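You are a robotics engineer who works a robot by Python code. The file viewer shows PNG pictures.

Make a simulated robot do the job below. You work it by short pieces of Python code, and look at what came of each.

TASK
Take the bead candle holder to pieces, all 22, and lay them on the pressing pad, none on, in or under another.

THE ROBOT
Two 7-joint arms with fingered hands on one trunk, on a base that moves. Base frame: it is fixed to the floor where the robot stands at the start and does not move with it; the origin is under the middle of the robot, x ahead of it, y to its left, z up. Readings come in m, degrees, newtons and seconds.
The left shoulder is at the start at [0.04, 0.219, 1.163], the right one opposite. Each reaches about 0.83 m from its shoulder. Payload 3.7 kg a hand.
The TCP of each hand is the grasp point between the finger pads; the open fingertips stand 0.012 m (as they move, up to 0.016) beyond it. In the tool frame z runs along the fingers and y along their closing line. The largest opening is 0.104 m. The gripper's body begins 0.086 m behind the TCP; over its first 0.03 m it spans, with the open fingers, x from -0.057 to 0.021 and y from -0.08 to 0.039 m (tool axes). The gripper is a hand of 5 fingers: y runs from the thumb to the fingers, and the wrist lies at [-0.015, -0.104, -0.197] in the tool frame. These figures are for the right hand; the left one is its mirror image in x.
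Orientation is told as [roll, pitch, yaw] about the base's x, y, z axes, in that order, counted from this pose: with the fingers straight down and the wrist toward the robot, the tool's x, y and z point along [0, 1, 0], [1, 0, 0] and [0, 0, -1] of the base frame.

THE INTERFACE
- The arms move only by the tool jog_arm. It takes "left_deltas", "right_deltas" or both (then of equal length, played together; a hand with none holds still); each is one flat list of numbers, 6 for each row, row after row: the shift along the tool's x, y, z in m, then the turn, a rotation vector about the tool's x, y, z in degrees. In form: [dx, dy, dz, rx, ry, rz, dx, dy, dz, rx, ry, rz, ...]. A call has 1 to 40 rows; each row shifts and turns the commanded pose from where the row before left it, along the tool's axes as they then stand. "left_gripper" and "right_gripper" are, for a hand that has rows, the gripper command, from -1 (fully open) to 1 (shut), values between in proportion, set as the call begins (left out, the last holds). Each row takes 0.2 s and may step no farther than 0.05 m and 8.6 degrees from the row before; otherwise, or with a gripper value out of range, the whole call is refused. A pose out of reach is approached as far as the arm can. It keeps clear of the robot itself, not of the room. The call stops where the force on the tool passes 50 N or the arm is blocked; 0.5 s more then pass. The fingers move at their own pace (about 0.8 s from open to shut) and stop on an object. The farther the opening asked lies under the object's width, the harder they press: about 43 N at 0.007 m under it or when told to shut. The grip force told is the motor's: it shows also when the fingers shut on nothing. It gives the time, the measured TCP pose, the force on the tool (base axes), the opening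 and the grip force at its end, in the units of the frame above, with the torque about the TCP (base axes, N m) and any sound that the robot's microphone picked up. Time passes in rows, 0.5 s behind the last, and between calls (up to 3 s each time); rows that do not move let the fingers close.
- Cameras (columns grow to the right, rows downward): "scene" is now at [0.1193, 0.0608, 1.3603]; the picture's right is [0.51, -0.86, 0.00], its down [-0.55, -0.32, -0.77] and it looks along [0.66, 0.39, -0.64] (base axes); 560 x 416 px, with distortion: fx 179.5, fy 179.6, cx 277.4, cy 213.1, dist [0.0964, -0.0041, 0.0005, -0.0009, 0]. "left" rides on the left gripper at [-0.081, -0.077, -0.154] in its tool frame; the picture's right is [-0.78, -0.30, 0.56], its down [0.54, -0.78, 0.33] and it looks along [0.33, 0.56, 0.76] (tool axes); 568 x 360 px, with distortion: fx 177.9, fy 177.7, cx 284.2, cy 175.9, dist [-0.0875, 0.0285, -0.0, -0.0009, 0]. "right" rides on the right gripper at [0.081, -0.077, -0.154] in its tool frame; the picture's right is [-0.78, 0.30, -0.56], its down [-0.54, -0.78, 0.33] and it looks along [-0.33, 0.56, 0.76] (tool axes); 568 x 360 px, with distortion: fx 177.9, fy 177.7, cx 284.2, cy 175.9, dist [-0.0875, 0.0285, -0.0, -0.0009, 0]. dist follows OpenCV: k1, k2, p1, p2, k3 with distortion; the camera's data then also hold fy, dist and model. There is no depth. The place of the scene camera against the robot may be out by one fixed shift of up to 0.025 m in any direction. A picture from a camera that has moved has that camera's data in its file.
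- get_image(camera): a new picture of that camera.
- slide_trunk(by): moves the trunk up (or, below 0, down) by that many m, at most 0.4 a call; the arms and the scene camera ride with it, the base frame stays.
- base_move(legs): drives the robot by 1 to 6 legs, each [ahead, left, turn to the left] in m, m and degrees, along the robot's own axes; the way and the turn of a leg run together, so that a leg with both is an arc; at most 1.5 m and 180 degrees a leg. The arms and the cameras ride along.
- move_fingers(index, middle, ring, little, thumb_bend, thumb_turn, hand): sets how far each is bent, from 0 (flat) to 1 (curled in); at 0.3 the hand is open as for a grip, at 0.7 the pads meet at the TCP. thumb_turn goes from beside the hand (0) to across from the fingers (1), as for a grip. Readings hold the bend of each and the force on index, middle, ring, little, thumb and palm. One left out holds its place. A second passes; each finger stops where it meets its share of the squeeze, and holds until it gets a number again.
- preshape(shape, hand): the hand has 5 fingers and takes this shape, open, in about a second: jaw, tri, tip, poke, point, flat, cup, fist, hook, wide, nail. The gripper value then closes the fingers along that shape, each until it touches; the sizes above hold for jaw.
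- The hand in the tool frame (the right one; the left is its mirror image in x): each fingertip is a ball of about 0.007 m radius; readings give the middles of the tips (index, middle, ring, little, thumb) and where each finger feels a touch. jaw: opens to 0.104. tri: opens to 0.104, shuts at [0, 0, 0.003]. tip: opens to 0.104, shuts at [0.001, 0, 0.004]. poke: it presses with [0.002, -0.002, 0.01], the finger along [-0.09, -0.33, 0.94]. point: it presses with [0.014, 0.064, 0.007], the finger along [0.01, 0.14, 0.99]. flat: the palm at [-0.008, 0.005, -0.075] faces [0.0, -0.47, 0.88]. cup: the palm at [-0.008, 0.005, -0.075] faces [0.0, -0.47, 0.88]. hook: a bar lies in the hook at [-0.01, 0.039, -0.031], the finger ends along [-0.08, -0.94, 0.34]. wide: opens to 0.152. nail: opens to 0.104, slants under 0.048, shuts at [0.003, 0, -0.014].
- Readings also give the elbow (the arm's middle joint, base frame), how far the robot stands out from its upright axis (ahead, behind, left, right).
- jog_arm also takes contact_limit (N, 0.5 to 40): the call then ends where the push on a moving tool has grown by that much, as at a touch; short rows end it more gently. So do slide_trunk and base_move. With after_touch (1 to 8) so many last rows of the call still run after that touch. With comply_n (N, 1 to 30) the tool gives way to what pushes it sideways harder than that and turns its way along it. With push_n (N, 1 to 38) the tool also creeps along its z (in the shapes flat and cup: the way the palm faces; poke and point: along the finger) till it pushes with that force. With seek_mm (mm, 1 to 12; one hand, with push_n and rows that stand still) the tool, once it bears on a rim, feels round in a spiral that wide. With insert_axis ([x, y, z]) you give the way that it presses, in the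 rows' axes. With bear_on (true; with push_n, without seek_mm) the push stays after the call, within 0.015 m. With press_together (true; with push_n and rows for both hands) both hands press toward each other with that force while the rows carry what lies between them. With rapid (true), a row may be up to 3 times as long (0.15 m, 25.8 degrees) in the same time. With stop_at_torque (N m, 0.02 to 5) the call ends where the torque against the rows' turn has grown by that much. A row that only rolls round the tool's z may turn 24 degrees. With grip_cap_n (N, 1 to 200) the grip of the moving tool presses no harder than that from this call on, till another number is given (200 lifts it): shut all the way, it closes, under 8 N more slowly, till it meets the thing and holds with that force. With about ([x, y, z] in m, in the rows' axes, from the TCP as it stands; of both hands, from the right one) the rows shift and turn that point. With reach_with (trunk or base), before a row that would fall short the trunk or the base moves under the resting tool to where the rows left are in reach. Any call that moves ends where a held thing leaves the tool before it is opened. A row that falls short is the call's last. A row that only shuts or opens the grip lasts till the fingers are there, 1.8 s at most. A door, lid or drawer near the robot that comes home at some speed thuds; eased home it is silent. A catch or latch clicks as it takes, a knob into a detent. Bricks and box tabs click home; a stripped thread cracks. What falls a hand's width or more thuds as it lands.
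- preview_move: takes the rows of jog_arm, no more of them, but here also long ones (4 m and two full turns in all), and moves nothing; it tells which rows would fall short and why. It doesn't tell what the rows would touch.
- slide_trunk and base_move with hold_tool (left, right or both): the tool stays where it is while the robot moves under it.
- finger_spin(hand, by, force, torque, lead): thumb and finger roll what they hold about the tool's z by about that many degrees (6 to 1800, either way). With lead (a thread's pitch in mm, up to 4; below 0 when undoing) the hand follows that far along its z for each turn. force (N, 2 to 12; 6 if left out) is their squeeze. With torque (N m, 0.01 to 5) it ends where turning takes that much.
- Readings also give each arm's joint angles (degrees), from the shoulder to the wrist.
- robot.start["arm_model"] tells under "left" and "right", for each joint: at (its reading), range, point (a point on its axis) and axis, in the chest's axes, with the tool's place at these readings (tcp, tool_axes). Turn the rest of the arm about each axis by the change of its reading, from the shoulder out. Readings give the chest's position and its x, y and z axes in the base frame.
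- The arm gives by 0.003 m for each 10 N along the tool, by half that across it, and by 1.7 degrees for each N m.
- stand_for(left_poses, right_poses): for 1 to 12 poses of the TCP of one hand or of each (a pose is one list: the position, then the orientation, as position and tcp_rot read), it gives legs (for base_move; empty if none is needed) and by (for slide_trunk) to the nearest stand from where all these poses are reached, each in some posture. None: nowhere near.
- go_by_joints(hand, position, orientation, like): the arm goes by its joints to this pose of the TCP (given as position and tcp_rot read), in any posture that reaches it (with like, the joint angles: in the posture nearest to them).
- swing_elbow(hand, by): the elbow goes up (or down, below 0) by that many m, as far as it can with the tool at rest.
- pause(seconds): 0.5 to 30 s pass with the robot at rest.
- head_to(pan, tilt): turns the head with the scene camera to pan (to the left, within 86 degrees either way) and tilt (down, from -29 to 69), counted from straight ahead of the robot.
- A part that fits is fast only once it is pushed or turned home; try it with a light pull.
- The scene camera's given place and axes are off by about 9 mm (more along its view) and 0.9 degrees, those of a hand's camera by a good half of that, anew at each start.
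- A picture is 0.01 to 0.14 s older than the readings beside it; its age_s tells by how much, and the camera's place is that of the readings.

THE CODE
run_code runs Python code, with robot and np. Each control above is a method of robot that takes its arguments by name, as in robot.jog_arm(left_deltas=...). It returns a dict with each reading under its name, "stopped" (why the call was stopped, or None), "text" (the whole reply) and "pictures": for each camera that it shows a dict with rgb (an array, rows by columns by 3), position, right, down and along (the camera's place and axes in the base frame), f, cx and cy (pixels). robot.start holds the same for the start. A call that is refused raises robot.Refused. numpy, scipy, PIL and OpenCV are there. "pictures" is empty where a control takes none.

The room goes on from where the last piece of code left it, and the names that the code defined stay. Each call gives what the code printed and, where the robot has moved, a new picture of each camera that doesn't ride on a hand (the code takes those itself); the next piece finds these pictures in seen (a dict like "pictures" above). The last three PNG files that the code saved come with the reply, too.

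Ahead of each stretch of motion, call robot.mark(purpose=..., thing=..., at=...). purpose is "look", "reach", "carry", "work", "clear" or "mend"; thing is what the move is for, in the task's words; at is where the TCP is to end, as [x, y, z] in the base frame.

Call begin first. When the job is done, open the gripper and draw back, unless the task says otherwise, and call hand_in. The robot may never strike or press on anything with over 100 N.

Request:
begin()

```text
The code runs in /workdir/runs/start0.
clock: 0.0
left_position: [0.2702, 0.3692, 1.3005]
left_tcp_rot: [-0.1, 0.0, 0.1]
left_force: [0.3, 0.9, -0.5]
left_torque: [-0.01, 0.0, -0.01]
left_width: 0.1036
left_gripper_force: 0.0
left_shape: jaw
left_bend: [0.3, 0.3, 0.3, 0.3, 0.3, 0.97]
left_finger forces: [0.0, 0.0, 0.0, 0.0, 0.1, 0.0]
left_fingertips: [[-0.0064, 0.0578, 0.0035], [0.0107, 0.0591, 0.0049], [0.0275, 0.0592, 0.0002], [0.0427, 0.0566, -0.0186], [-0.0011, -0.0585, 0.0023]]
left_joint angles: [34.3, 122.4, 16.9, 107.4, 124.7, -91.8, 23.7]
left_elbow: [-0.0445, 0.4829, 1.3196]
right_position: [0.4225, 0.0523, 1.3022]
right_tcp_rot: [0.0, 0.0, 0.1]
right_force: [-0.5, -0.2, 0.6]
right_torque: [-0.01, 0.02, 0.05]
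right_width: 0.1037
right_gripper_force: 0.0
right_shape: jaw
right_bend: [0.3, 0.3, 0.3, 0.3, 0.3, 0.97]
right_finger forces: [0.0, 0.1, 0.0, 0.1, 0.0, 0.0]
right_fingertips: [[0.0071, 0.0581, 0.0026], [-0.0103, 0.0594, 0.0044], [-0.0283, 0.0592, -0.0003], [-0.0432, 0.0566, -0.0188], [-0.0005, -0.0593, 0.0016]]
right_joint angles: [132.9, 5.5, -78.7, 76.0, -87.0, 102.8, -108.5]
right_elbow: [0.2684, -0.2295, 1.383]
trunk travel left (down, up): [-0.4, 0.071]
robot x, y, heading: [0.0018, -0.0038, -0.0]
stands out: [0.499, 0.344, 0.563, 0.294]
chest position: [-0.0001, 0.0025, 1.1626]
chest axes: [[1.0, 0.0, -0.0005], [0.0, 1.0, -0.002], [0.0005, 0.002, 1.0]]
head pan, tilt: [30.5, 39.5]
at 0 s; pictures: scene
```

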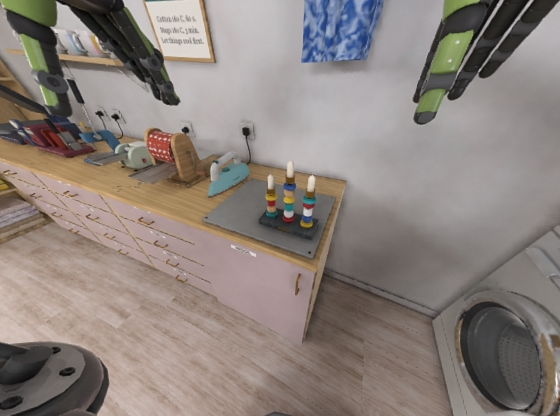

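```python
import numpy as np, cv2
from PIL import Image
print(robot.start.keys())
for k,v in robot.start.items():
    if k not in ('pictures','text'): print(k, v)
r=robot.get_image(camera='scene')
p=r['pictures']['scene']
print({k:v for k,v in p.items() if k!='rgb'})
im=Image.fromarray(p['rgb'])
im.crop((190,130,360,280)).resize((1360,1200),Image.BICUBIC).save('a.png')
for c in ('left','right'):
    r=robot.get_image(camera=c)
    p=r['pictures'][c]
    print({k:v for k,v in p.items() if k!='rgb'})
    Image.fromarray(p['rgb']).resize((1136,720),Image.BICUBIC).save(c+'.png')
```

```text
dict_keys(['stopped', 'text', 'clock', 'left_position', 'left_tcp_rot', 'left_force', 'left_torque', 'left_width', 'left_gripper_force', 'left_shape', 'left_bend', 'left_finger forces', 'left_fingertips', 'left_joint angles', 'left_elbow', 'right_position', 'right_tcp_rot', 'right_force', 'right_torque', 'right_width', 'right_gripper_force', 'right_shape', 'right_bend', 'right_finger forces', 'right_fingertips', 'right_joint angles', 'right_elbow', 'trunk travel left (down, up)', 'robot x, y, heading', 'stands out', 'chest position', 'chest axes', 'head pan, tilt', 'pictures', 'arm_model'])
stopped None
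clock 0.0
left_position [0.2702, 0.3692, 1.3005]
left_tcp_rot [-0.1, 0.0, 0.1]
left_force [0.3, 0.9, -0.5]
left_torque [-0.01, 0.0, -0.01]
left_width 0.1036
left_gripper_force 0.0
left_shape jaw
left_bend [0.3, 0.3, 0.3, 0.3, 0.3, 0.97]
left_finger forces [0.0, 0.0, 0.0, 0.0, 0.1, 0.0]
left_fingertips [[-0.0064, 0.0578, 0.0035], [0.0107, 0.0591, 0.0049], [0.0275, 0.0592, 0.0002], [0.0427, 0.0566, -0.0186], [-0.0011, -0.0585, 0.0023]]
left_joint angles [34.3, 122.4, 16.9, 107.4, 124.7, -91.8, 23.7]
left_elbow [-0.0445, 0.4829, 1.3196]
right_position [0.4225, 0.0523, 1.3022]
right_tcp_rot [0.0, 0.0, 0.1]
right_force [-0.5, -0.2, 0.6]
right_torque [-0.01, 0.02, 0.05]
right_width 0.1037
right_gripper_force 0.0
right_shape jaw
right_bend [0.3, 0.3, 0.3, 0.3, 0.3, 0.97]
right_finger forces [0.0, 0.1, 0.0, 0.1, 0.0, 0.0]
right_fingertips [[0.0071, 0.0581, 0.0026], [-0.0103, 0.0594, 0.0044], [-0.0283, 0.0592, -0.0003], [-0.0432, 0.0566, -0.0188], [-0.0005, -0.0593, 0.0016]]
right_joint angles [132.9, 5.5, -78.7, 76.0, -87.0, 102.8, -108.5]
right_elbow [0.2684, -0.2295, 1.383]
trunk travel left (down, up) [-0.4, 0.071]
robot x, y, heading [0.0018, -0.0038, -0.0]
stands out [0.499, 0.344, 0.563, 0.294]
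chest position [-0.0001, 0.0025, 1.1626]
chest axes [[1.0, 0.0, -0.0005], [0.0, 1.0, -0.002], [0.0005, 0.002, 1.0]]
head pan, tilt [30.5, 39.5]
arm_model {'left': {'at': [34.31, 122.39, 16.88, 107.38, 124.75, -91.77, 23.67], 'range': [[-66.0, 170.0], [-23.0, 147.0], [-147.0, 147.0], [2.0, 144.0], [-164.0, 164.0], [-115.0, 115.0], [-172.0, 172.0]], 'point': [[0.0394, 0.1483, 0.0009], [0.0394, 0.2169, 0.001], [0.0106, 0.2971, 0.0433], [-0.0434, 0.4813, 0.1567], [0.0214, 0.4588, 0.2235], [0.1633, 0.3788, 0.3381], [0.1964, 0.3789, 0.2942]], 'axis': [[0.0, -1.0, -0.002], [0.8257, -0.0011, 0.5641], [0.3022, -0.8435, -0.444], [0.6956, 0.5136, -0.5023], [-0.7123, 0.4018, -0.5755], [-0.3194, -0.9157, -0.244], [-0.6027, -0.0024, 0.798]], 'slides': [False, False, False, False, False, False, False], 'tcp': [0.2679, 0.3644, 0.141], 'tool_axes': [[-0.001, 1.0, 0.0022], [1.0, 0.001, 0.0011], [0.0011, 0.0022, -1.0]]}, 'right': {'at': [132.89, 5.46, -78.72, 76.02, -87.01, 102.82, -108.49], 'range': [[-66.0, 170.0], [-23.0, 147.0], [-147.0, 147.0], [2.0, 144.0], [-164.0, 164.0], [-115.0, 115.0], [-172.0, 172.0]], 'point': [[0.0394, -0.1529, 0.0003], [0.0394, -0.2214, 0.0002], [0.1088, -0.2306, 0.0647], [0.2693, -0.2325, 0.2193], [0.2944, -0.1525, 0.2658], [0.3169, 0.0314, 0.3387], [0.35, 0.0315, 0.2948]], 'axis': [[0.0, -1.0, -0.002], [0.681, 0.0014, -0.7323], [0.7289, -0.0964, 0.6777], [-0.6815, -0.1961, 0.7051], [0.1131, 0.9236, 0.3662], [-0.7576, 0.3187, -0.5697], [0.6018, 0.0028, -0.7987]], 'slides': [False, False, False, False, False, False, False], 'tcp': [0.4213, 0.047, 0.1415], 'tool_axes': [[-0.0005, 1.0, 0.0032], [1.0, 0.0005, -0.0001], [-0.0001, 0.0032, -1.0]]}}
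{'position': array([0.1193, 0.0608, 1.3603]), 'right': array([ 0.5072, -0.8618,  0.0014]), 'down': array([-0.5491, -0.3244, -0.7703]), 'along': array([ 0.6643,  0.3899, -0.6377]), 'f': 179.5, 'cx': 277.4, 'cy': 213.1, 'fy': 179.6, 'dist': array([ 0.0964, -0.0041,  0.0005, -0.0009,  0.    ]), 'model': 'radial', 'age_s': 0.029}
{'position': array([0.1923, 0.2879, 1.4549]), 'right': array([-0.2962, -0.7767, -0.5559]), 'down': array([-0.7776,  0.534 , -0.3319]), 'along': array([ 0.5547,  0.3339, -0.7621]), 'f': 177.9, 'cx': 284.2, 'cy': 175.9, 'fy': 177.7, 'dist': array([-0.0875,  0.0285, -0.    , -0.0009,  0.    ]), 'model': 'radial', 'age_s': 0.04}
{'position': array([0.3458, 0.1336, 1.4558]), 'right': array([ 0.296, -0.776,  0.557]), 'down': array([-0.7767, -0.535 , -0.3324]), 'along': array([ 0.556 , -0.3342, -0.761 ]), 'f': 177.9, 'cx': 284.2, 'cy': 175.9, 'fy': 177.7, 'dist': array([-0.0875,  0.0285, -0.    , -0.0009,  0.    ]), 'model': 'radial', 'age_s': 0.031}
at 0 s; pictures: a.png, left.png, right.png
```

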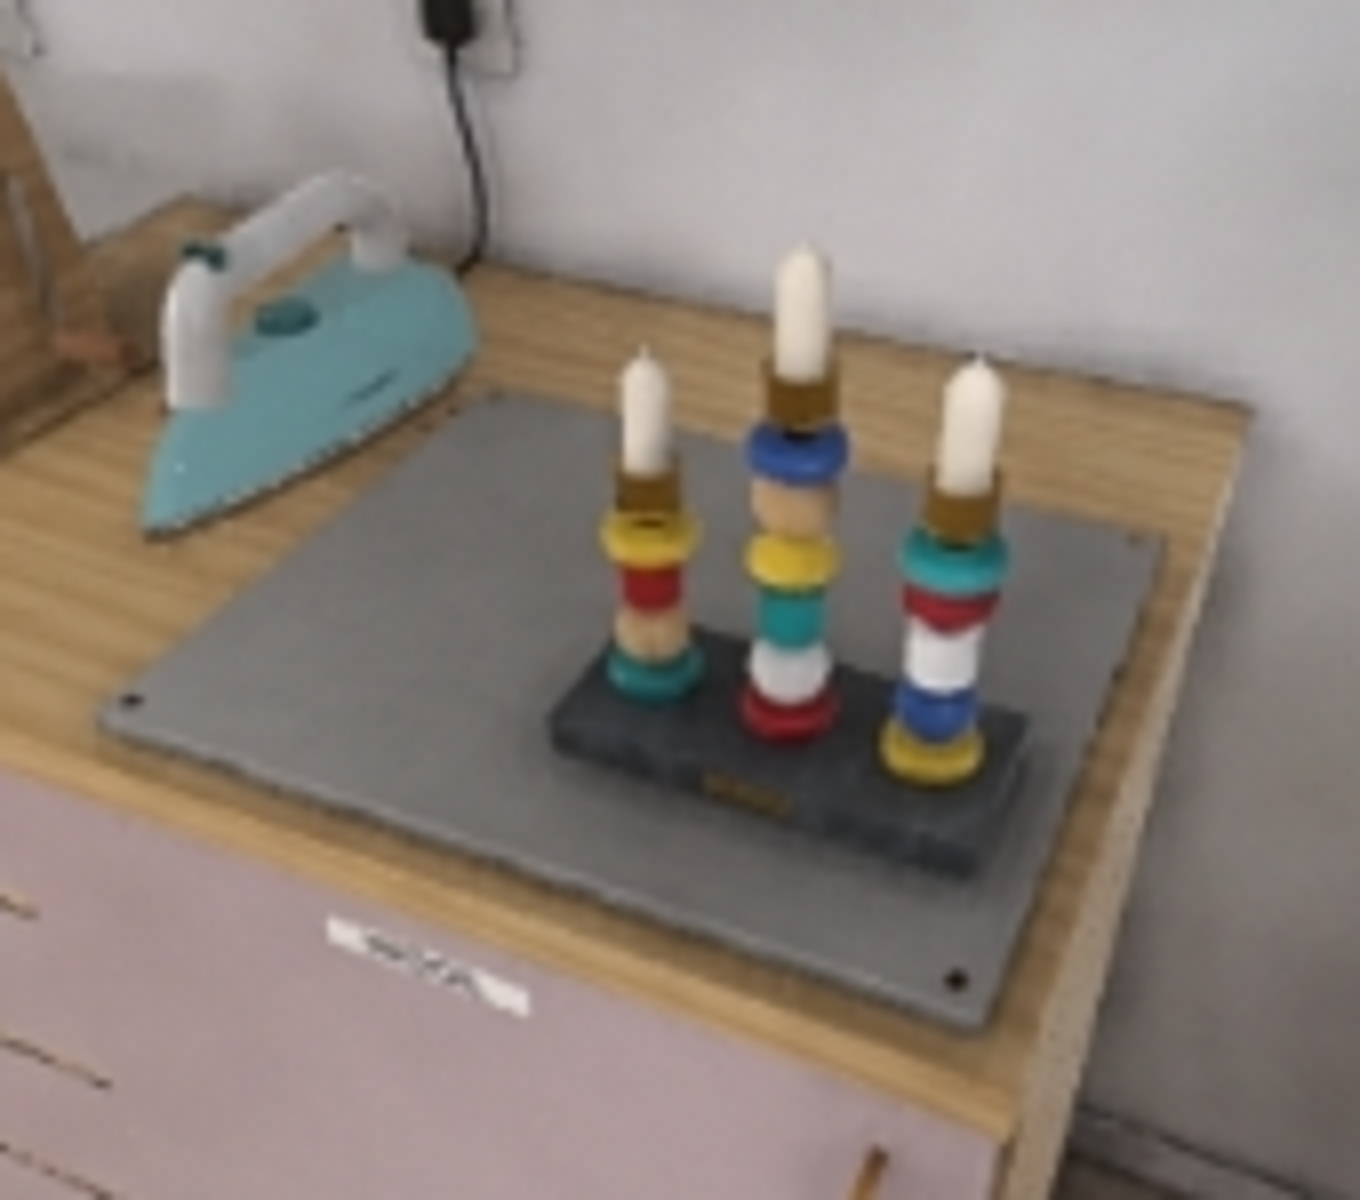

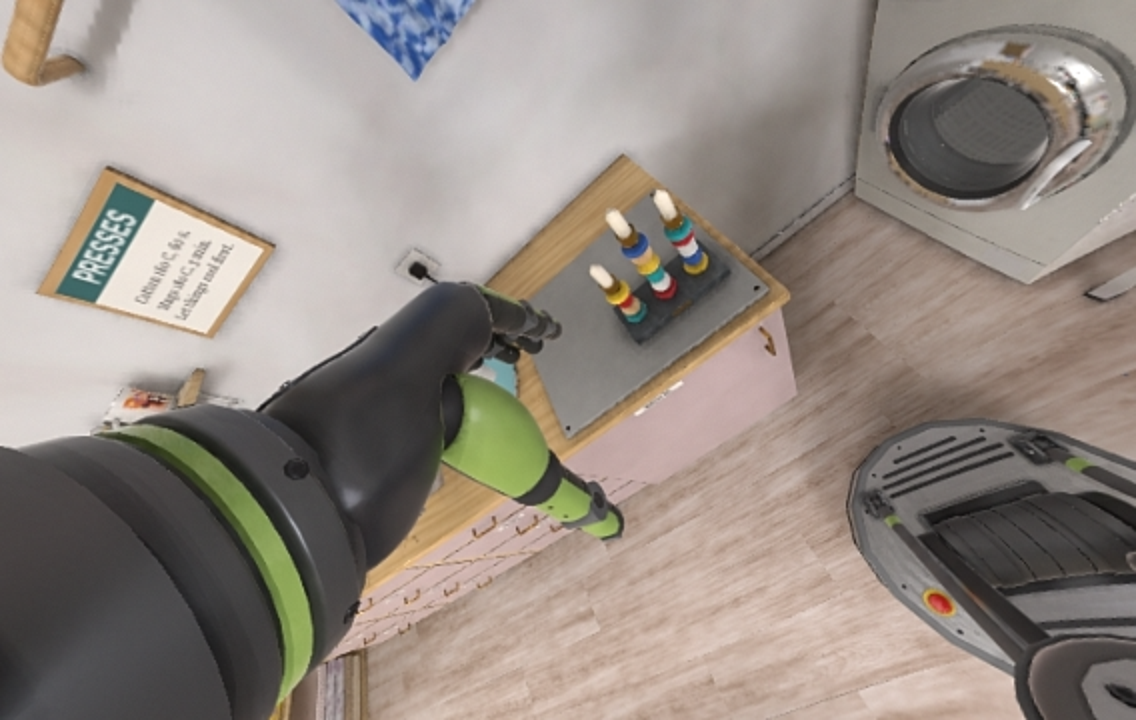

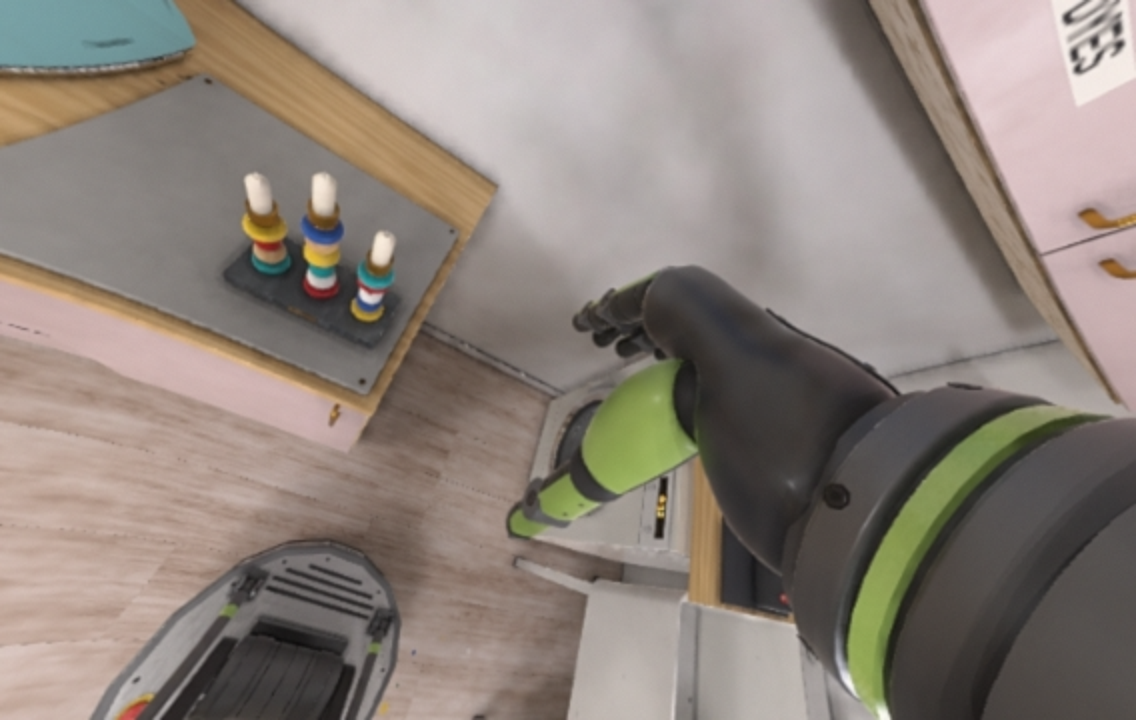

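```python
from PIL import ImageDraw
from scipy.spatial.transform import Rotation as Rot
from scipy.optimize import least_squares
def snap(c):
    return robot.get_image(camera=c)['pictures'][c]
def Kd(p):
    return np.array([[p['f'],0,p['cx']],[0,p.get('fy',p['f']),p['cy']],[0,0,1.]]), np.array(p['dist'],float)
def Rc(p):
    R=np.array([p['right'],p['down'],p['along']],float)
    u,s,vt=np.linalg.svd(R); return u@vt
def ray(p,uv):
    K,d=Kd(p)
    n=cv2.undistortPointsIter(np.array(uv,float).reshape(-1,1,2),K,d,None,None,(cv2.TERM_CRITERIA_COUNT|cv2.TERM_CRITERIA_EPS,100,1e-9)).reshape(-1,2)
    v=np.c_[n,np.ones(len(n))]@Rc(p)
    v/=np.linalg.norm(v,axis=1)[:,None]
    return v[0] if np.ndim(uv)==1 else v
def proj(p,X):
    X=np.array(X,float); one=X.ndim==1
    c=(X.reshape(-1,3)-p['position'])@Rc(p).T
    K,d=Kd(p)
    x=c[:,0]/c[:,2]; y=c[:,1]/c[:,2]; r2=x*x+y*y
    k=1+d[0]*r2+d[1]*r2*r2+d[4]*r2**3
    xd=x*k+2*d[2]*x*y+d[3]*(r2+2*x*x); yd=y*k+d[2]*(r2+2*y*y)+2*d[3]*x*y
    o=np.c_[K[0,0]*xd+K[0,2],K[1,1]*yd+K[1,2]]
    return o[0] if one else o
def onz(p,uv,z):
    v=ray(p,uv); 
    if v.ndim==1: return p['position']+v*(z-p['position'][2])/v[2]
    return p['position']+v*((z-p['position'][2])/v[:,2])[:,None]
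def tri(obs):
    A=np.zeros((3,3)); b=np.zeros(3)
    for p,uv in obs:
        v=ray(p,uv); M=np.eye(3)-np.outer(v,v); A+=M; b+=M@p['position']
    X=np.linalg.solve(A,b)
    return X,[np.round(proj(p,X)-uv,1) for p,uv in obs]
def zoom(p,box,s,name,marks=None,grid=10,rgb=None,lines=None):
    x0,y0,x1,y1=box
    a=p['rgb'] if rgb is None else rgb
    im=Image.fromarray(np.asarray(a).astype(np.uint8)).crop(box).resize(((x1-x0)*s,(y1-y0)*s),Image.BICUBIC)
    d=ImageDraw.Draw(im)
    T=lambda u,v:((u-x0+0.5)*s,(v-y0+0.5)*s)
    if grid:
        for u in range(-(-x0//grid)*grid,x1,grid):
            X=T(u,0)[0]; d.line([X,0,X,8],fill=(255,0,0)); d.text((X+2,8),str(u),fill=(255,0,0))
        for v in range(-(-y0//grid)*grid,y1,grid):
            Y=T(0,v)[1]; d.line([0,Y,8,Y],fill=(255,0,0)); d.text((10,Y-5),str(v),fill=(255,0,0))
    if marks is not None:
        for m in marks:
            X,Y=T(m[0],m[1]); d.line([X-4,Y,X+4,Y],fill=(255,0,255)); d.line([X,Y-4,X,Y+4],fill=(255,0,255))
    if lines is not None:
        for L in lines:
            d.line([T(u,v) for u,v in L],fill=(255,0,255))
    if name: im.save(name)
    return im
def avg(c,n=6):
    ps=[snap(c) for i in range(n)]
    p=dict(ps[-1]); p['rgb']=np.mean([q['rgb'].astype(float) for q in ps],0).round().astype(np.uint8); return p
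S0=avg('scene'); L0=avg('left'); R0=avg('right')
zoom(S0,(195,150,355,280),8,'a.png'); zoom(L0,(250,65,410,230),8,'b.png'); zoom(R0,(80,25,260,215),7,'c.png')
print(robot.start['text'])
```

```text
clock: 0.0
left_position: [0.2702, 0.3692, 1.3005]
left_tcp_rot: [-0.1, 0.0, 0.1]
left_force: [0.3, 0.9, -0.5]
left_torque: [-0.01, 0.0, -0.01]
left_width: 0.1036
left_gripper_force: 0.0
left_shape: jaw
left_bend: [0.3, 0.3, 0.3, 0.3, 0.3, 0.97]
left_finger forces: [0.0, 0.0, 0.0, 0.0, 0.1, 0.0]
left_fingertips: [[-0.0064, 0.0578, 0.0035], [0.0107, 0.0591, 0.0049], [0.0275, 0.0592, 0.0002], [0.0427, 0.0566, -0.0186], [-0.0011, -0.0585, 0.0023]]
left_joint angles: [34.3, 122.4, 16.9, 107.4, 124.7, -91.8, 23.7]
left_elbow: [-0.0445, 0.4829, 1.3196]
right_position: [0.4225, 0.0523, 1.3022]
right_tcp_rot: [0.0, 0.0, 0.1]
right_force: [-0.5, -0.2, 0.6]
right_torque: [-0.01, 0.02, 0.05]
right_width: 0.1037
right_gripper_force: 0.0
right_shape: jaw
right_bend: [0.3, 0.3, 0.3, 0.3, 0.3, 0.97]
right_finger forces: [0.0, 0.1, 0.0, 0.1, 0.0, 0.0]
right_fingertips: [[0.0071, 0.0581, 0.0026], [-0.0103, 0.0594, 0.0044], [-0.0283, 0.0592, -0.0003], [-0.0432, 0.0566, -0.0188], [-0.0005, -0.0593, 0.0016]]
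right_joint angles: [132.9, 5.5, -78.7, 76.0, -87.0, 102.8, -108.5]
right_elbow: [0.2684, -0.2295, 1.383]
trunk travel left (down, up): [-0.4, 0.071]
robot x, y, heading: [0.0018, -0.0038, -0.0]
stands out: [0.499, 0.344, 0.563, 0.294]
chest position: [-0.0001, 0.0025, 1.1626]
chest axes: [[1.0, 0.0, -0.0005], [0.0, 1.0, -0.002], [0.0005, 0.002, 1.0]]
head pan, tilt: [30.5, 39.5]
at 0 s; pictures: a.png, b.png, c.png
```

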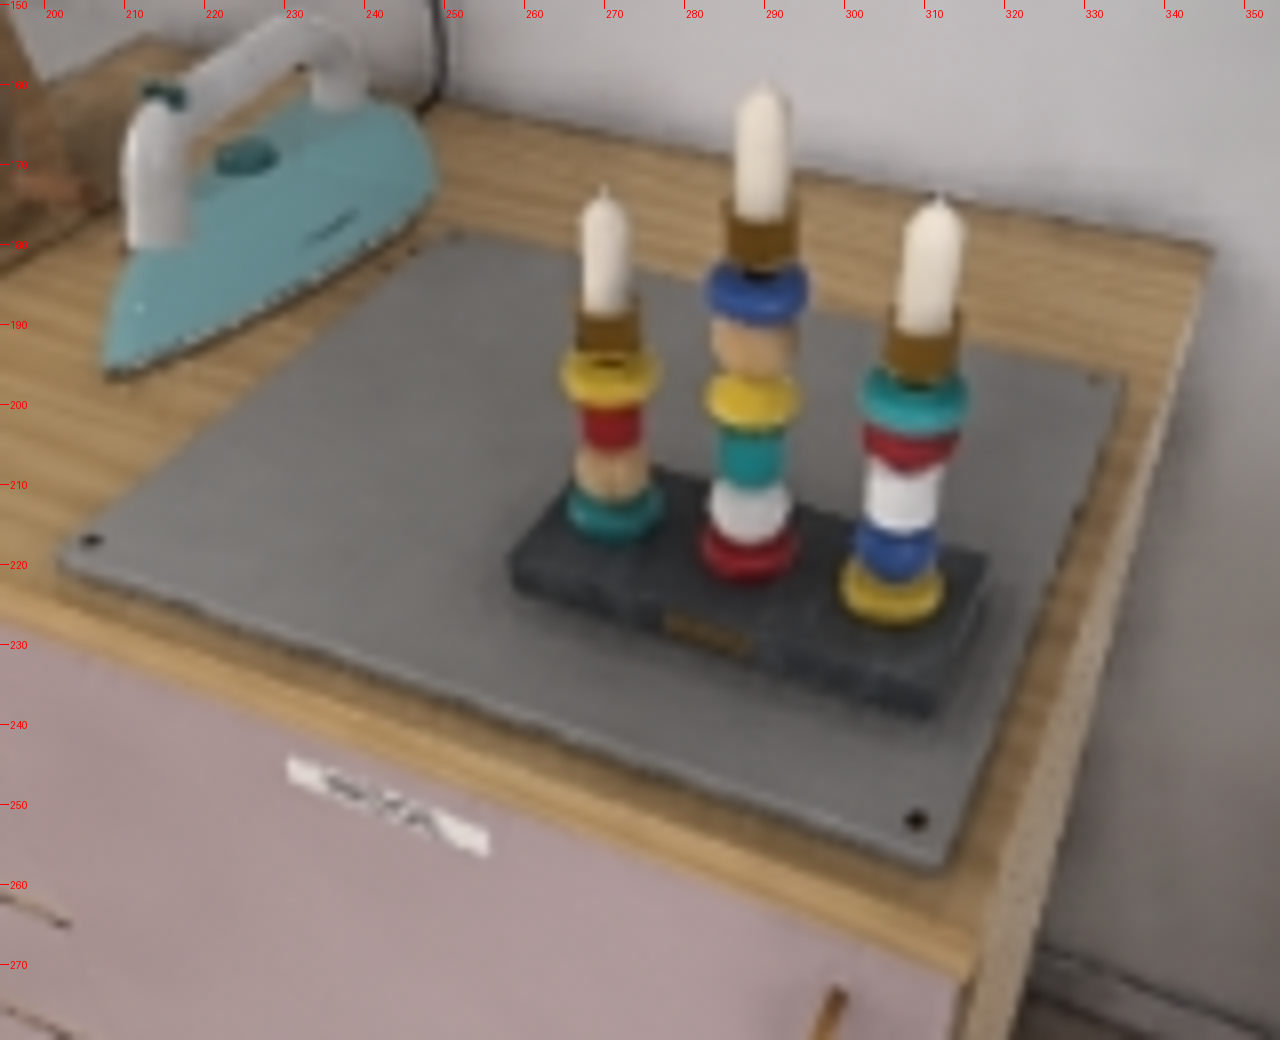

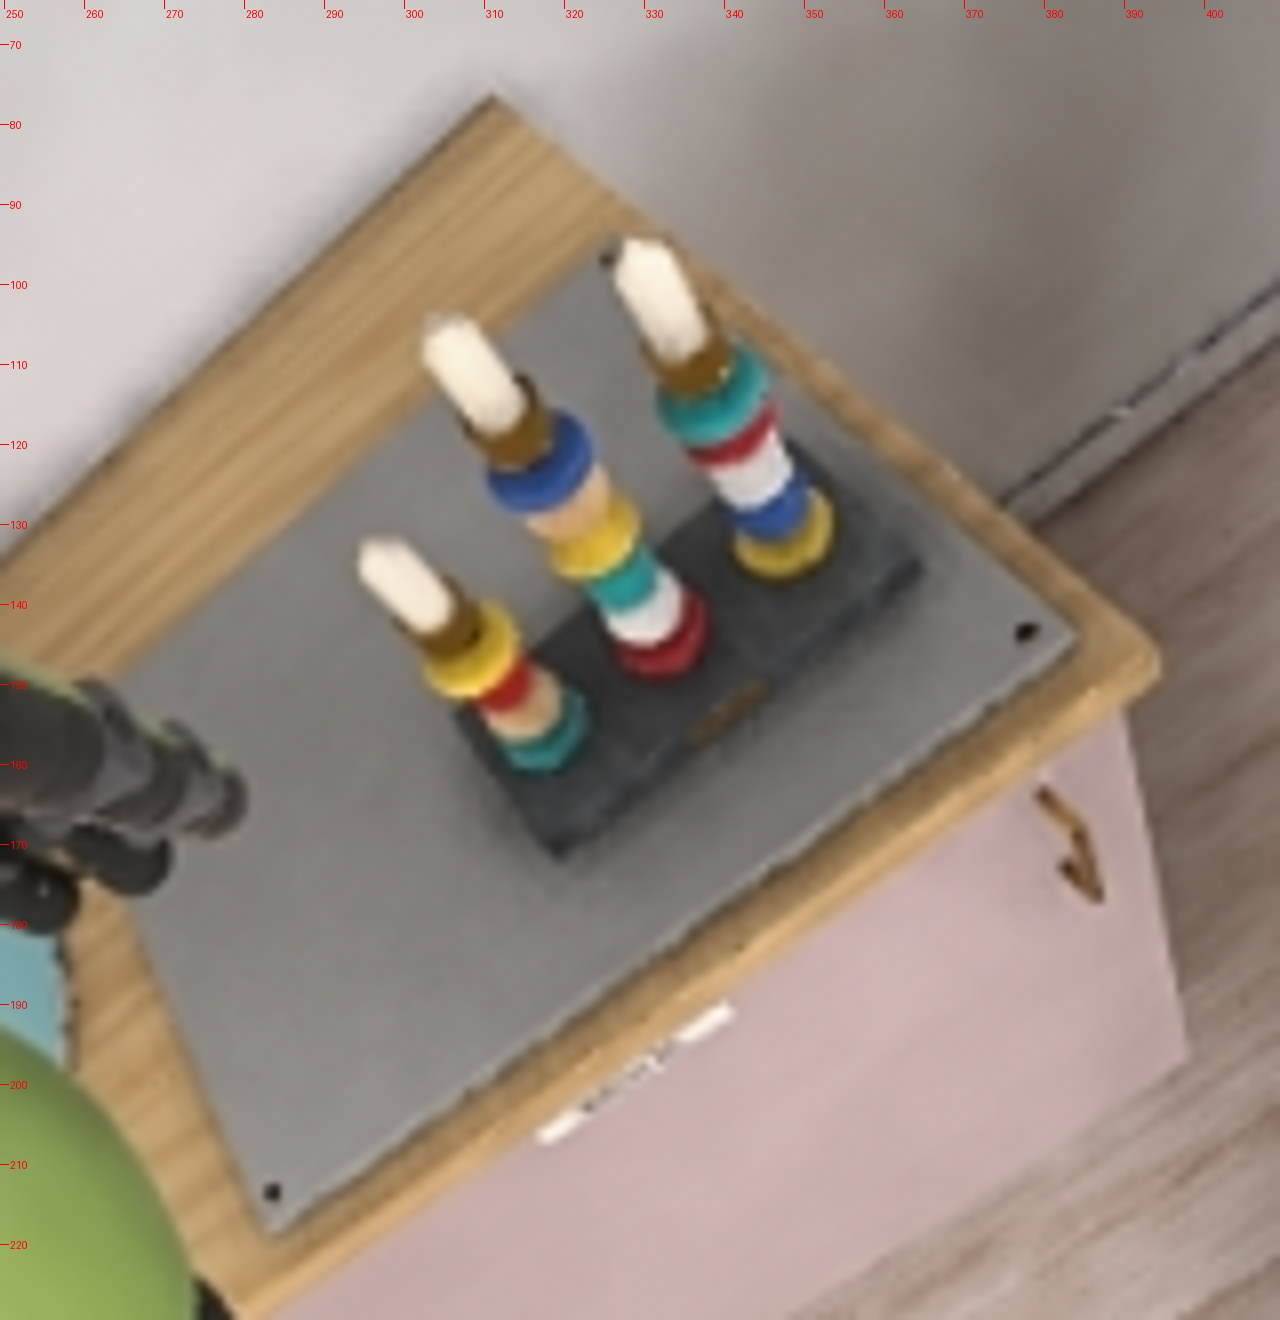

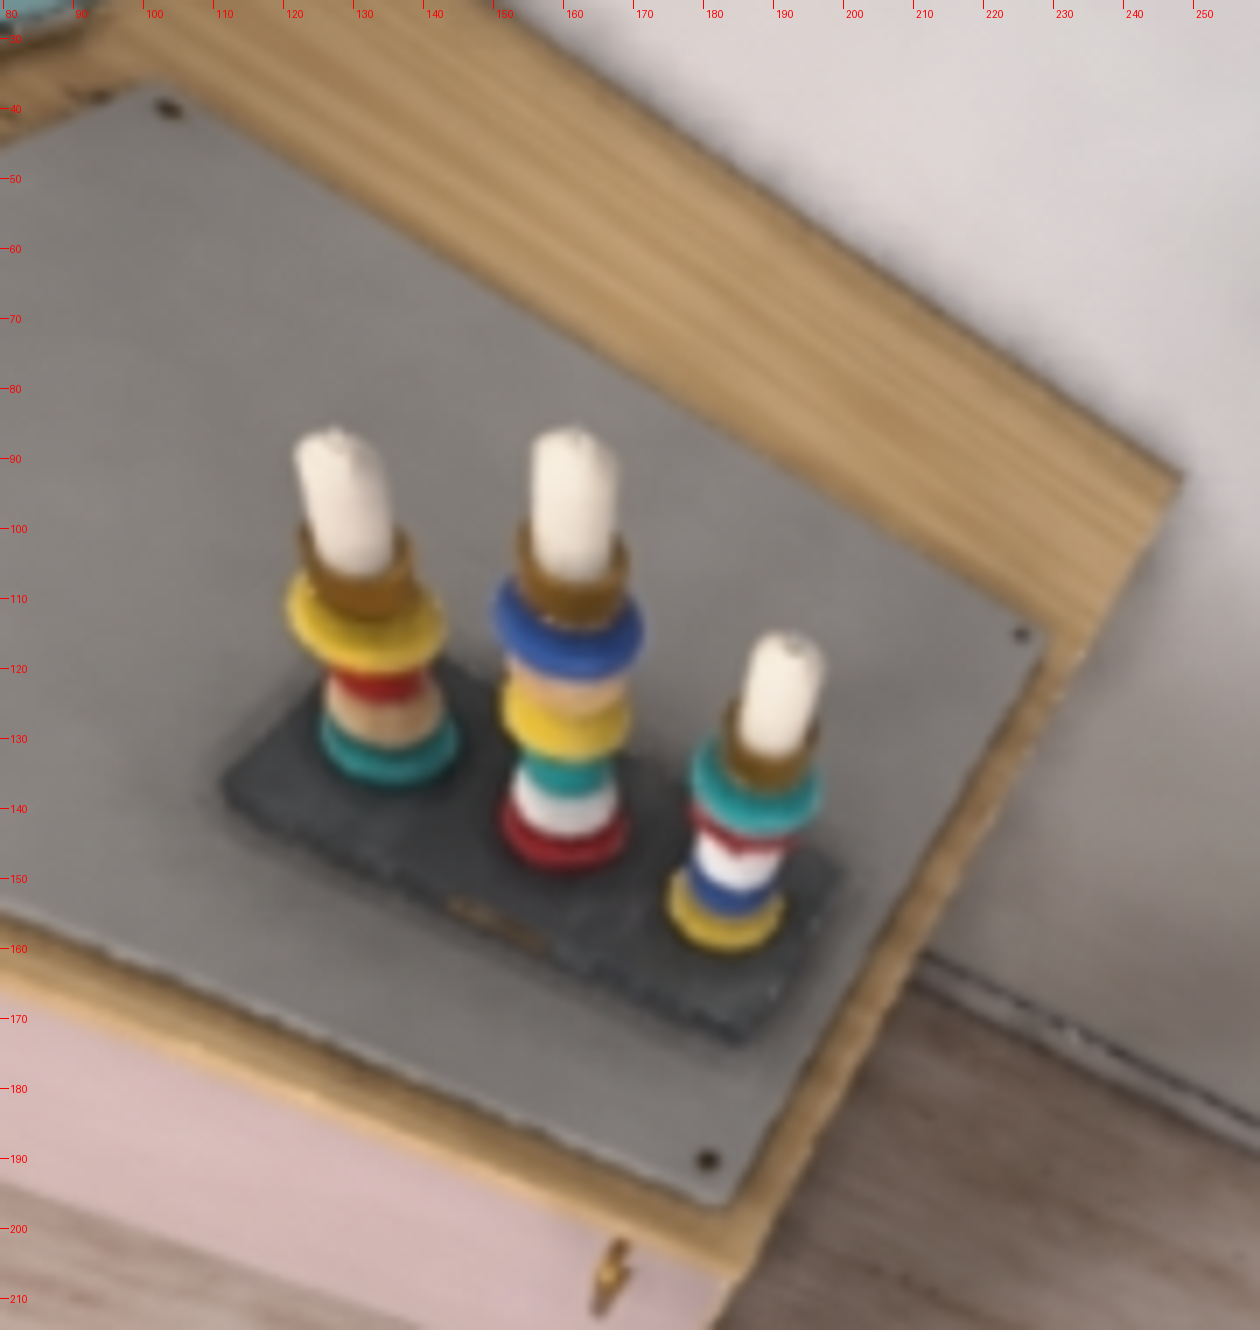

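```python
def Z(box,s): return lambda X,Y:np.array([box[0]+X/s-0.5,box[1]+Y/s-0.5])
a=Z((195,150),8); b=Z((250,65),8); c=Z((80,25),7)
pts={'dFR':[(S0,a(916,820)),(L0,b(1026,631)),(R0,c(708,1160))],
'dFL':[(S0,a(91,540)),(L0,b(272,1192))],
'dBR':[(S0,a(1094,379)),(L0,b(607,259)),(R0,c(1021,634))],
'dBL':[(S0,a(456,236)),(R0,c(168,108))],
'cBR':[(S0,a(1215,247)),(L0,b(493,93)),(R0,c(1186,476))],
'cFR':[(S0,a(975,945)),(L0,b(1160,650)),(R0,c(752,1250))],
'tA':[(S0,a(604,195)),(L0,b(372,545)),(R0,c(333,440))],
'tB':[(S0,a(764,88)),(L0,b(440,322)),(R0,c(575,438))],
'tC':[(S0,a(938,203)),(L0,b(636,245)),(R0,c(793,645))],
'bFL':[(S0,a(510,556)),(L0,b(550,842)),(R0,c(222,780))],
'bFR':[(S0,a(932,685)),(L0,b(918,556)),(R0,c(745,1022))],
'bBR':[(S0,a(988,556)),(R0,c(842,872))],
'plate':[(S0,a(709,637)),(L0,b(731,713)),(R0,c(498,924))],
}
for k,o in pts.items():
    X,e=tri(o); print(k,X.round(4),e)
```

```text
dFR [0.5176 0.1744 0.8531] [array([-2. , -0.2]), array([ 0.4, -0.2]), array([2.1, 0.1])]
dFL [0.4689 0.611  0.8604] [array([ 0.7, -0.4]), array([0.1, 0.8])]
dBR [0.8668 0.2102 0.8621] [array([-2.1,  0.6]), array([ 0.1, -1.2]), array([1.2, 0.3])]
dBL [0.8134 0.6372 0.8689] [array([-0.4, -0.2]), array([1. , 0.7])]
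cBR [1.0902 0.1951 0.8454] [array([-2.2,  0.8]), array([-0.1, -1.3]), array([1.2, 0.6])]
cFR [0.4962 0.1345 0.8191] [array([-2.1, -0.3]), array([-1.1, -0.4]), array([2.2, 1.6])]
tA [0.5859 0.3683 1.0697] [array([-1. ,  0.5]), array([-0.3, -1.1]), array([0.8, 0.7])]
tB [0.593  0.2994 1.1288] [array([-1.4,  0.7]), array([-0.5, -1.5]), array([1.1, 1.1])]
tC [0.6024 0.23   1.0939] [array([-2.3,  0.9]), array([-0.2, -1.8]), array([1.6, 0.8])]
bFL [0.5419 0.3995 0.8868] [array([-0.5, -0.2]), array([-0.5, -0.2]), array([1.2, 1.1])]
bFR [0.5698 0.1928 0.878 ] [array([-2.4,  0.3]), array([-0.4, -1.1]), array([2. , 1.1])]
bBR [0.6531 0.1979 0.8938] [array([-1.8, -0.3]), array([2.1, 0.8])]
plate [0.5559 0.2978 0.8698] [array([-1.5, -0.2]), array([ 0. , -0.2]), array([1.9, 0.5])]
at 0 s; pictures: none, as the robot has not moved
```

```python
zoom(L0,(400,190,568,360),6,'a.png'); zoom(R0,(40,190,230,360),6,'b.png'); zoom(S0,(0,0,560,416),2,'c.png',grid=50)
AM=robot.start['arm_model']
def fk(side,q,full=False):
    m=AM[side]; R=np.eye(3); t=np.zeros(3); P=[]
    for i in range(7):
        ax=np.array(m['axis'][i]); ax=ax/np.linalg.norm(ax); p=np.array(m['point'][i])
        P.append(R@p+t)
        Ri=Rot.from_rotvec(ax*np.radians(q[i]-m['at'][i])).as_matrix()
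        t=R@(p-Ri@p)+t; R=R@Ri
    T=np.array(m['tool_axes']).T
    u,s,vt=np.linalg.svd(T); T=u@vt
    return (R@np.array(m['tcp'])+t, R@T, np.array(P))
RD=np.array([[0,1,0],[1,0,0],[0,0,-1.]]).T
def rpy2R(rpy): return Rot.from_euler('xyz',rpy,degrees=True).as_matrix()@RD
def R2rpy(R): return Rot.from_matrix(R@RD.T).as_euler('xyz',degrees=True)
def RL(psi,th):
    ps,t=np.radians([psi,th])
    z=np.array([np.sin(t)*np.cos(ps),np.sin(t)*np.sin(ps),-np.cos(t)]); x=np.array([-np.cos(t)*np.cos(ps),-np.cos(t)*np.sin(ps),-np.sin(t)])
    return np.c_[x,np.cross(z,x),z]
print(fk('left',AM['left']['at']))
print(R2rpy(RL(-90,0)),R2rpy(RL(0,35)),R2rpy(RL(-40,35)))
for z in (0.0,0.1,0.2,0.3): print(z,onz(L0,(424,255),z).round(3),onz(R0,(170,272),z).round(3))
print('cab corner floor',onz(S0,(302,344),0),onz(L0,(398,197),0),onz(R0,(176,224),0))
```

```text
(array([0.2679, 0.3644, 0.141 ]), array([[-1.00120647e-03,  9.99998895e-01,  1.09889613e-03],
       [ 9.99997080e-01,  9.98786481e-04,  2.20054224e-03],
       [ 2.19944225e-03,  1.10109612e-03, -9.99996975e-01]]), array([[ 0.0394,  0.1483,  0.0009],
       [ 0.0394,  0.2169,  0.001 ],
       [ 0.0106,  0.2971,  0.0433],
       [-0.0434,  0.4813,  0.1567],
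       [ 0.0214,  0.4588,  0.2235],
       [ 0.1633,  0.3788,  0.3381],
       [ 0.1964,  0.3789,  0.2942]]))
[0.00000000e+00 0.00000000e+00 3.50835465e-15] [-35.   0.  90.] [-3.50000000e+01  1.27222187e-14  5.00000000e+01]
0.0 [0.129 0.222 0.   ] [0.252 0.007 0.   ]
0.1 [0.133 0.227 0.1  ] [0.258 0.016 0.1  ]
0.2 [0.138 0.231 0.2  ] [0.265 0.025 0.2  ]
0.3 [0.142 0.236 0.3  ] [0.271 0.033 0.3  ]
cab corner floor [0.52400211 0.12019662 0.        ] [0.51824191 0.14434703 0.        ] [0.52961258 0.13851446 0.        ]
at 0 s; pictures: a.png, b.png, c.png
```

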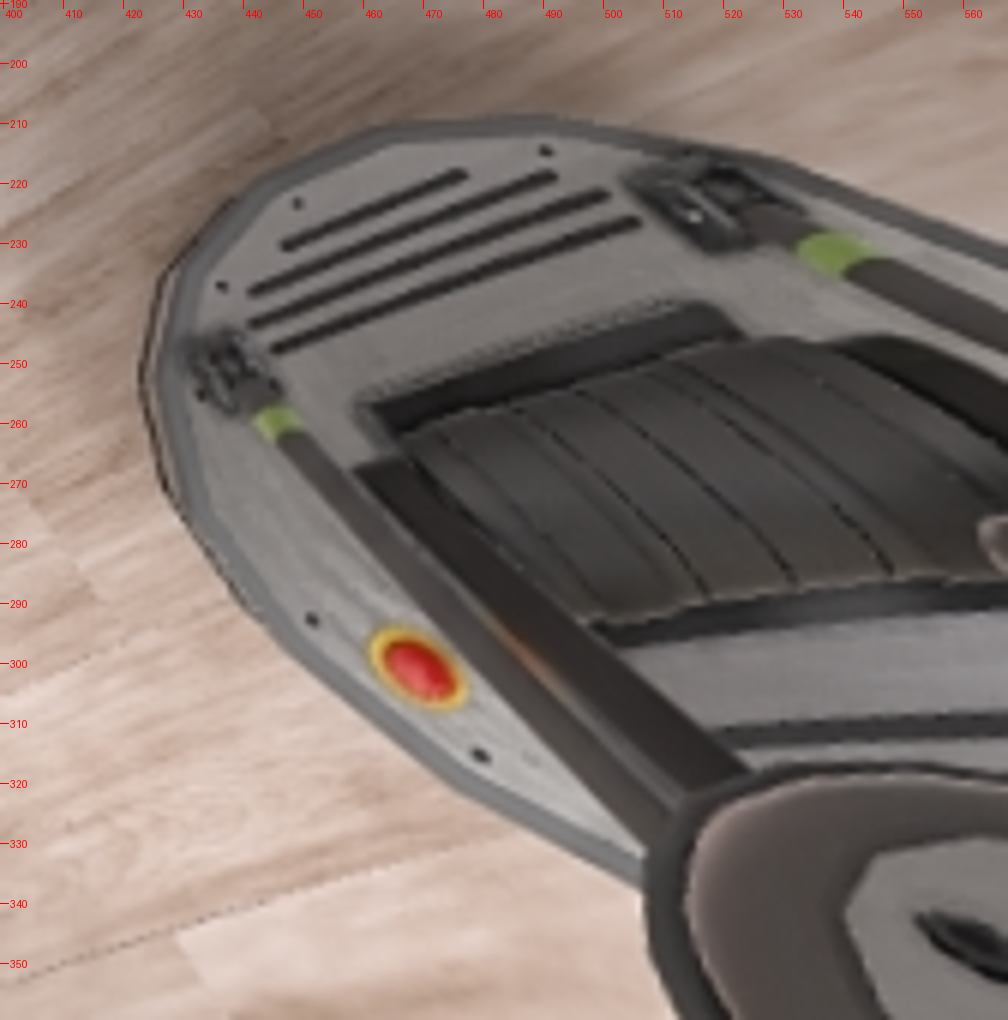

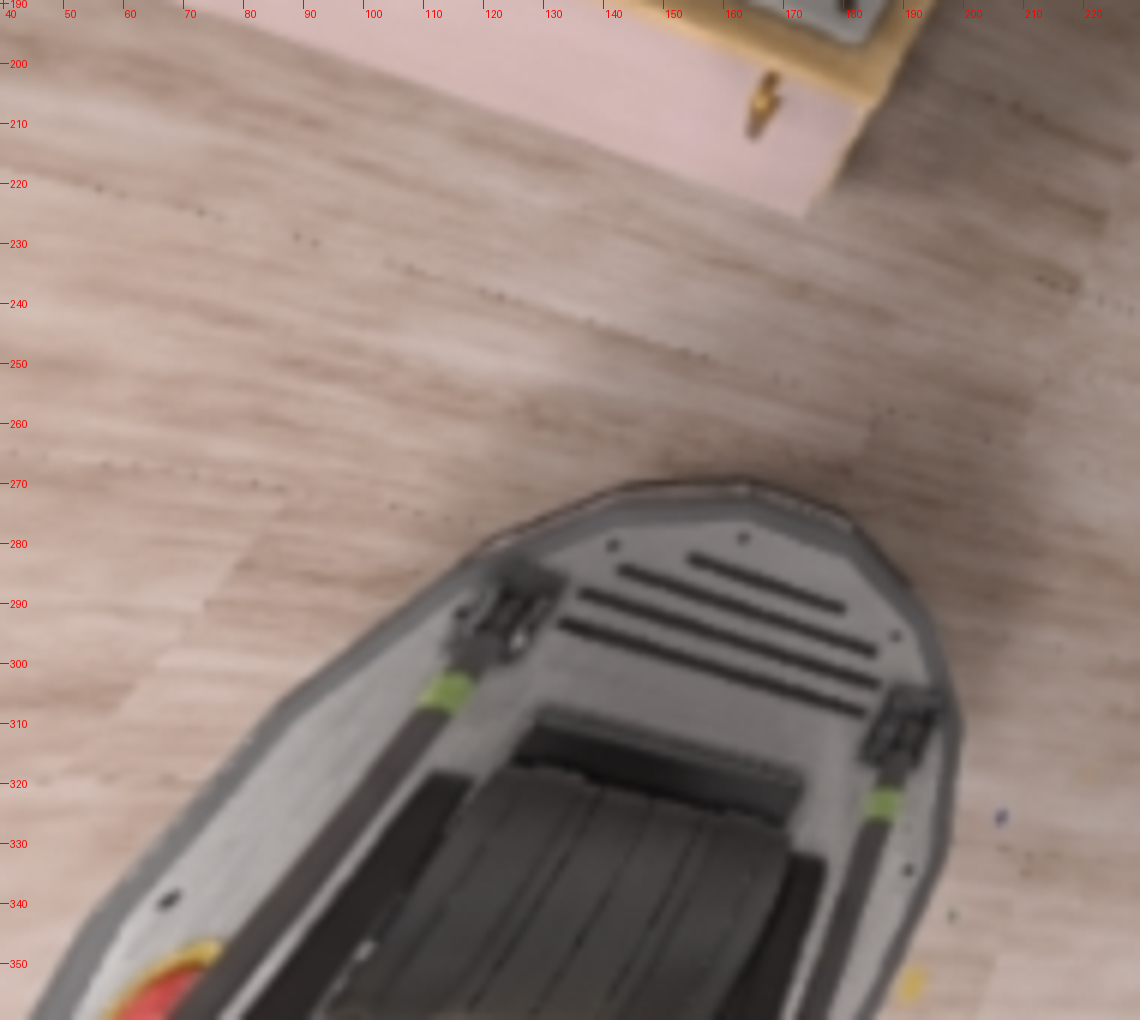

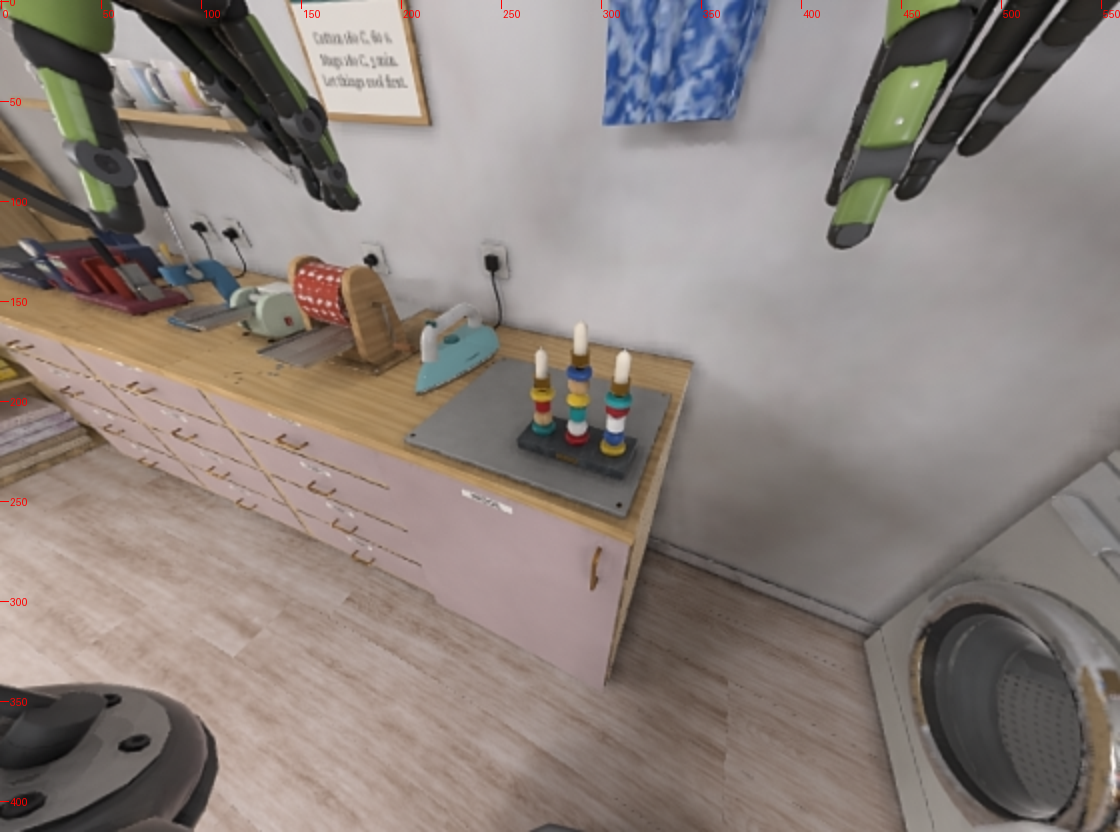

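```python
def ik(side,P,R,chest,hd,q0,w=1e-3):
    Rz=Rot.from_euler('z',hd,degrees=True).as_matrix()
    Pc=Rz.T@(np.array(P)-chest); Rc_=Rz.T@R
    rg=np.array(AM[side]['range'],float); mid=rg.mean(1); half=(rg[:,1]-rg[:,0])/2
    def f(q):
        p,r,_=fk(side,q)
        return np.r_[(p-Pc)*10,Rot.from_matrix(r@Rc_.T).as_rotvec()*2,w*((q-mid)/half)**3*10]
    s=least_squares(f,np.clip(q0,rg[:,0]+1,rg[:,1]-1),bounds=(rg[:,0],rg[:,1]),x_scale=30)
    p,r,J=fk(side,s.x)
    return s.x,np.linalg.norm(p-Pc),Rz@J[3]+chest,Rz@J[5]+chest
HD=6.7
def CF(u,v,z): 
    c,s=np.cos(np.radians(HD)),np.sin(np.radians(HD))
    return np.array([0.5176+u*c-v*s,0.1744+u*s+v*c,z])
def toCF(X):
    c,s=np.cos(np.radians(HD)),np.sin(np.radians(HD)); d=np.array(X)-[0.5176,0.1744,0]
    return np.array([d[0]*c+d[1]*s,-d[0]*s+d[1]*c,d[2]])
for k,o in pts.items(): print(k,toCF(tri(o)[0]).round(3))
tests=[('A top',CF(.09,.185,1.10),-40),('A low',CF(.09,.185,.885),-40),('B top',CF(.09,.115,1.17),-10),('B low',CF(.09,.115,.885),-10),('C top',CF(.09,.045,1.13),-10),('C low',CF(.09,.045,.885),-10),
('p far L',CF(.32,.41,.87),-30),('p far R',CF(.32,.22,.87),-30),('p near L',CF(.02,.41,.87),-30),('p near R',CF(.02,.28,.87),-30)]
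for st,dz in [((0.05,0.15,HD),0),((0.07,0.22,HD),0),((0.07,0.22,HD),0.06)]:
    print(st,dz)
    q=np.array(AM['left']['at'])
    for n,P,psi in tests:
        q,e,el,wr=ik('left',P,RL(psi+HD,35),np.array([st[0],st[1],1.1626+dz]),st[2],q)
        print('  ',n,q.round(0),round(e,4),el.round(2),wr.round(2))
```

```text
dFR [-0.    -0.     0.853]
dFL [0.003 0.439 0.86 ]
dBR [ 0.351 -0.005  0.862]
dBL [0.348 0.425 0.869]
cBR [ 0.571 -0.046  0.845]
cFR [-0.026 -0.037  0.819]
tA [0.091 0.185 1.07 ]
tB [0.089 0.115 1.129]
tC [0.091 0.045 1.094]
bFL [0.05  0.221 0.887]
bFR [0.054 0.012 0.878]
bBR [0.137 0.008 0.894]
plate [0.052 0.118 0.87 ]
(0.05, 0.15, 6.7) 0
   A top [-51. 142.  59. 113.  65. -69. 141.] 0.0 [0.25 0.58 1.32] [0.42 0.35 1.25]
   A low [-66. 147.  36. 113.  33. -53. 171.] 0.0242 [0.3  0.56 1.26] [0.42 0.38 1.06]
   B top [ -66.  147.   90.  108.   65. -101.  154.] 0.0439 [0.3  0.55 1.28] [0.42 0.29 1.31]
   B low [-66. 147.  49. 113.  58. -63. 172.] 0.0841 [0.3  0.56 1.26] [0.43 0.34 1.11]
   C top [-66. 147.  84. 112.  65. -89. 161.] 0.0734 [0.3  0.55 1.27] [0.41 0.28 1.28]
   C low [-66. 147.  52. 115.  59. -59. 172.] 0.1186 [0.3  0.56 1.26] [0.42 0.33 1.12]
   p far L [-66. 147.  19.  71.  55. -18. 152.] 0.1113 [0.3  0.57 1.26] [0.53 0.58 1.08]
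   p far R [-66. 147.  35.  84.  50. -29. 154.] 0.1455 [0.3  0.56 1.26] [0.53 0.48 1.1 ]
   p near L [-61. 113.  23. 118.  16. -53. 163.] 0.0 [0.15 0.67 1.21] [0.33 0.54 1.02]
   p near R [-66. 134.  33. 124.  30. -65. 172.] 0.0122 [0.25 0.61 1.24] [0.36 0.42 1.04]
(0.07, 0.22, 6.7) 0
   A top [-66. 147.  80. 115.  61. -88. 145.] 0.0005 [0.32 0.62 1.27] [0.42 0.35 1.25]
   A low [-66. 147.  42. 119.  36. -55. 171.] 0.0489 [0.32 0.63 1.26] [0.42 0.42 1.08]
   B top [-64. 147.  90. 114.  69. -96. 160.] 0.0696 [0.31 0.62 1.28] [0.41 0.35 1.31]
   B low [-66. 147.  53. 117.  60. -62. 172.] 0.1106 [0.32 0.63 1.26] [0.43 0.4  1.13]
   C top [-66. 147.  86. 117.  67. -84. 164.] 0.1016 [0.32 0.62 1.28] [0.41 0.34 1.28]
   C low [-66. 147.  56. 118.  61. -57. 172.] 0.1491 [0.32 0.63 1.27] [0.43 0.39 1.14]
   p far L [-66. 147.  25.  78.  51. -24. 155.] 0.0957 [0.32 0.63 1.26] [0.55 0.61 1.08]
   p far R [-66. 147.  39.  90.  48. -33. 157.] 0.151 [0.32 0.63 1.26] [0.53 0.51 1.1 ]
   p near L [-66. 121.  27. 128.  16. -66. 172.] 0.001 [0.21 0.73 1.22] [0.33 0.54 1.02]
   p near R [-66. 143.  39. 127.  41. -69. 172.] 0.0235 [0.31 0.65 1.26] [0.38 0.44 1.07]
(0.07, 0.22, 6.7) 0.06
   A top [-66. 147.  69. 118.  55. -80. 153.] 0.0052 [0.32 0.63 1.33] [0.42 0.36 1.25]
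   A low [-66. 147.  35. 117.  33. -46. 172.] 0.0804 [0.32 0.63 1.32] [0.42 0.45 1.11]
   B top [-66. 147.  83. 116.  67. -92. 165.] 0.0688 [0.32 0.62 1.33] [0.41 0.35 1.33]
   B low [-66. 147.  46. 116.  59. -54. 172.] 0.1365 [0.32 0.63 1.32] [0.43 0.42 1.16]
   C top [-66. 147.  78. 118.  65. -79. 169.] 0.1051 [0.32 0.62 1.33] [0.41 0.35 1.3 ]
   C low [-66. 147.  49. 118.  60. -51. 172.] 0.1755 [0.32 0.63 1.32] [0.43 0.4  1.17]
   p far L [-66. 147.  21.  81.  44. -22. 164.] 0.1342 [0.32 0.64 1.32] [0.53 0.61 1.12]
   p far R [-66. 147.  34.  92.  44. -29. 162.] 0.1855 [0.32 0.63 1.32] [0.52 0.52 1.14]
   p near L [-66. 124.  21. 122.  17. -55. 172.] 0.0241 [0.23 0.72 1.28] [0.35 0.56 1.06]
   p near R [-66. 147.  31. 121.  42. -57. 172.] 0.0444 [0.32 0.63 1.32] [0.39 0.45 1.1 ]
at 0 s; pictures: none, as the robot has not moved
```

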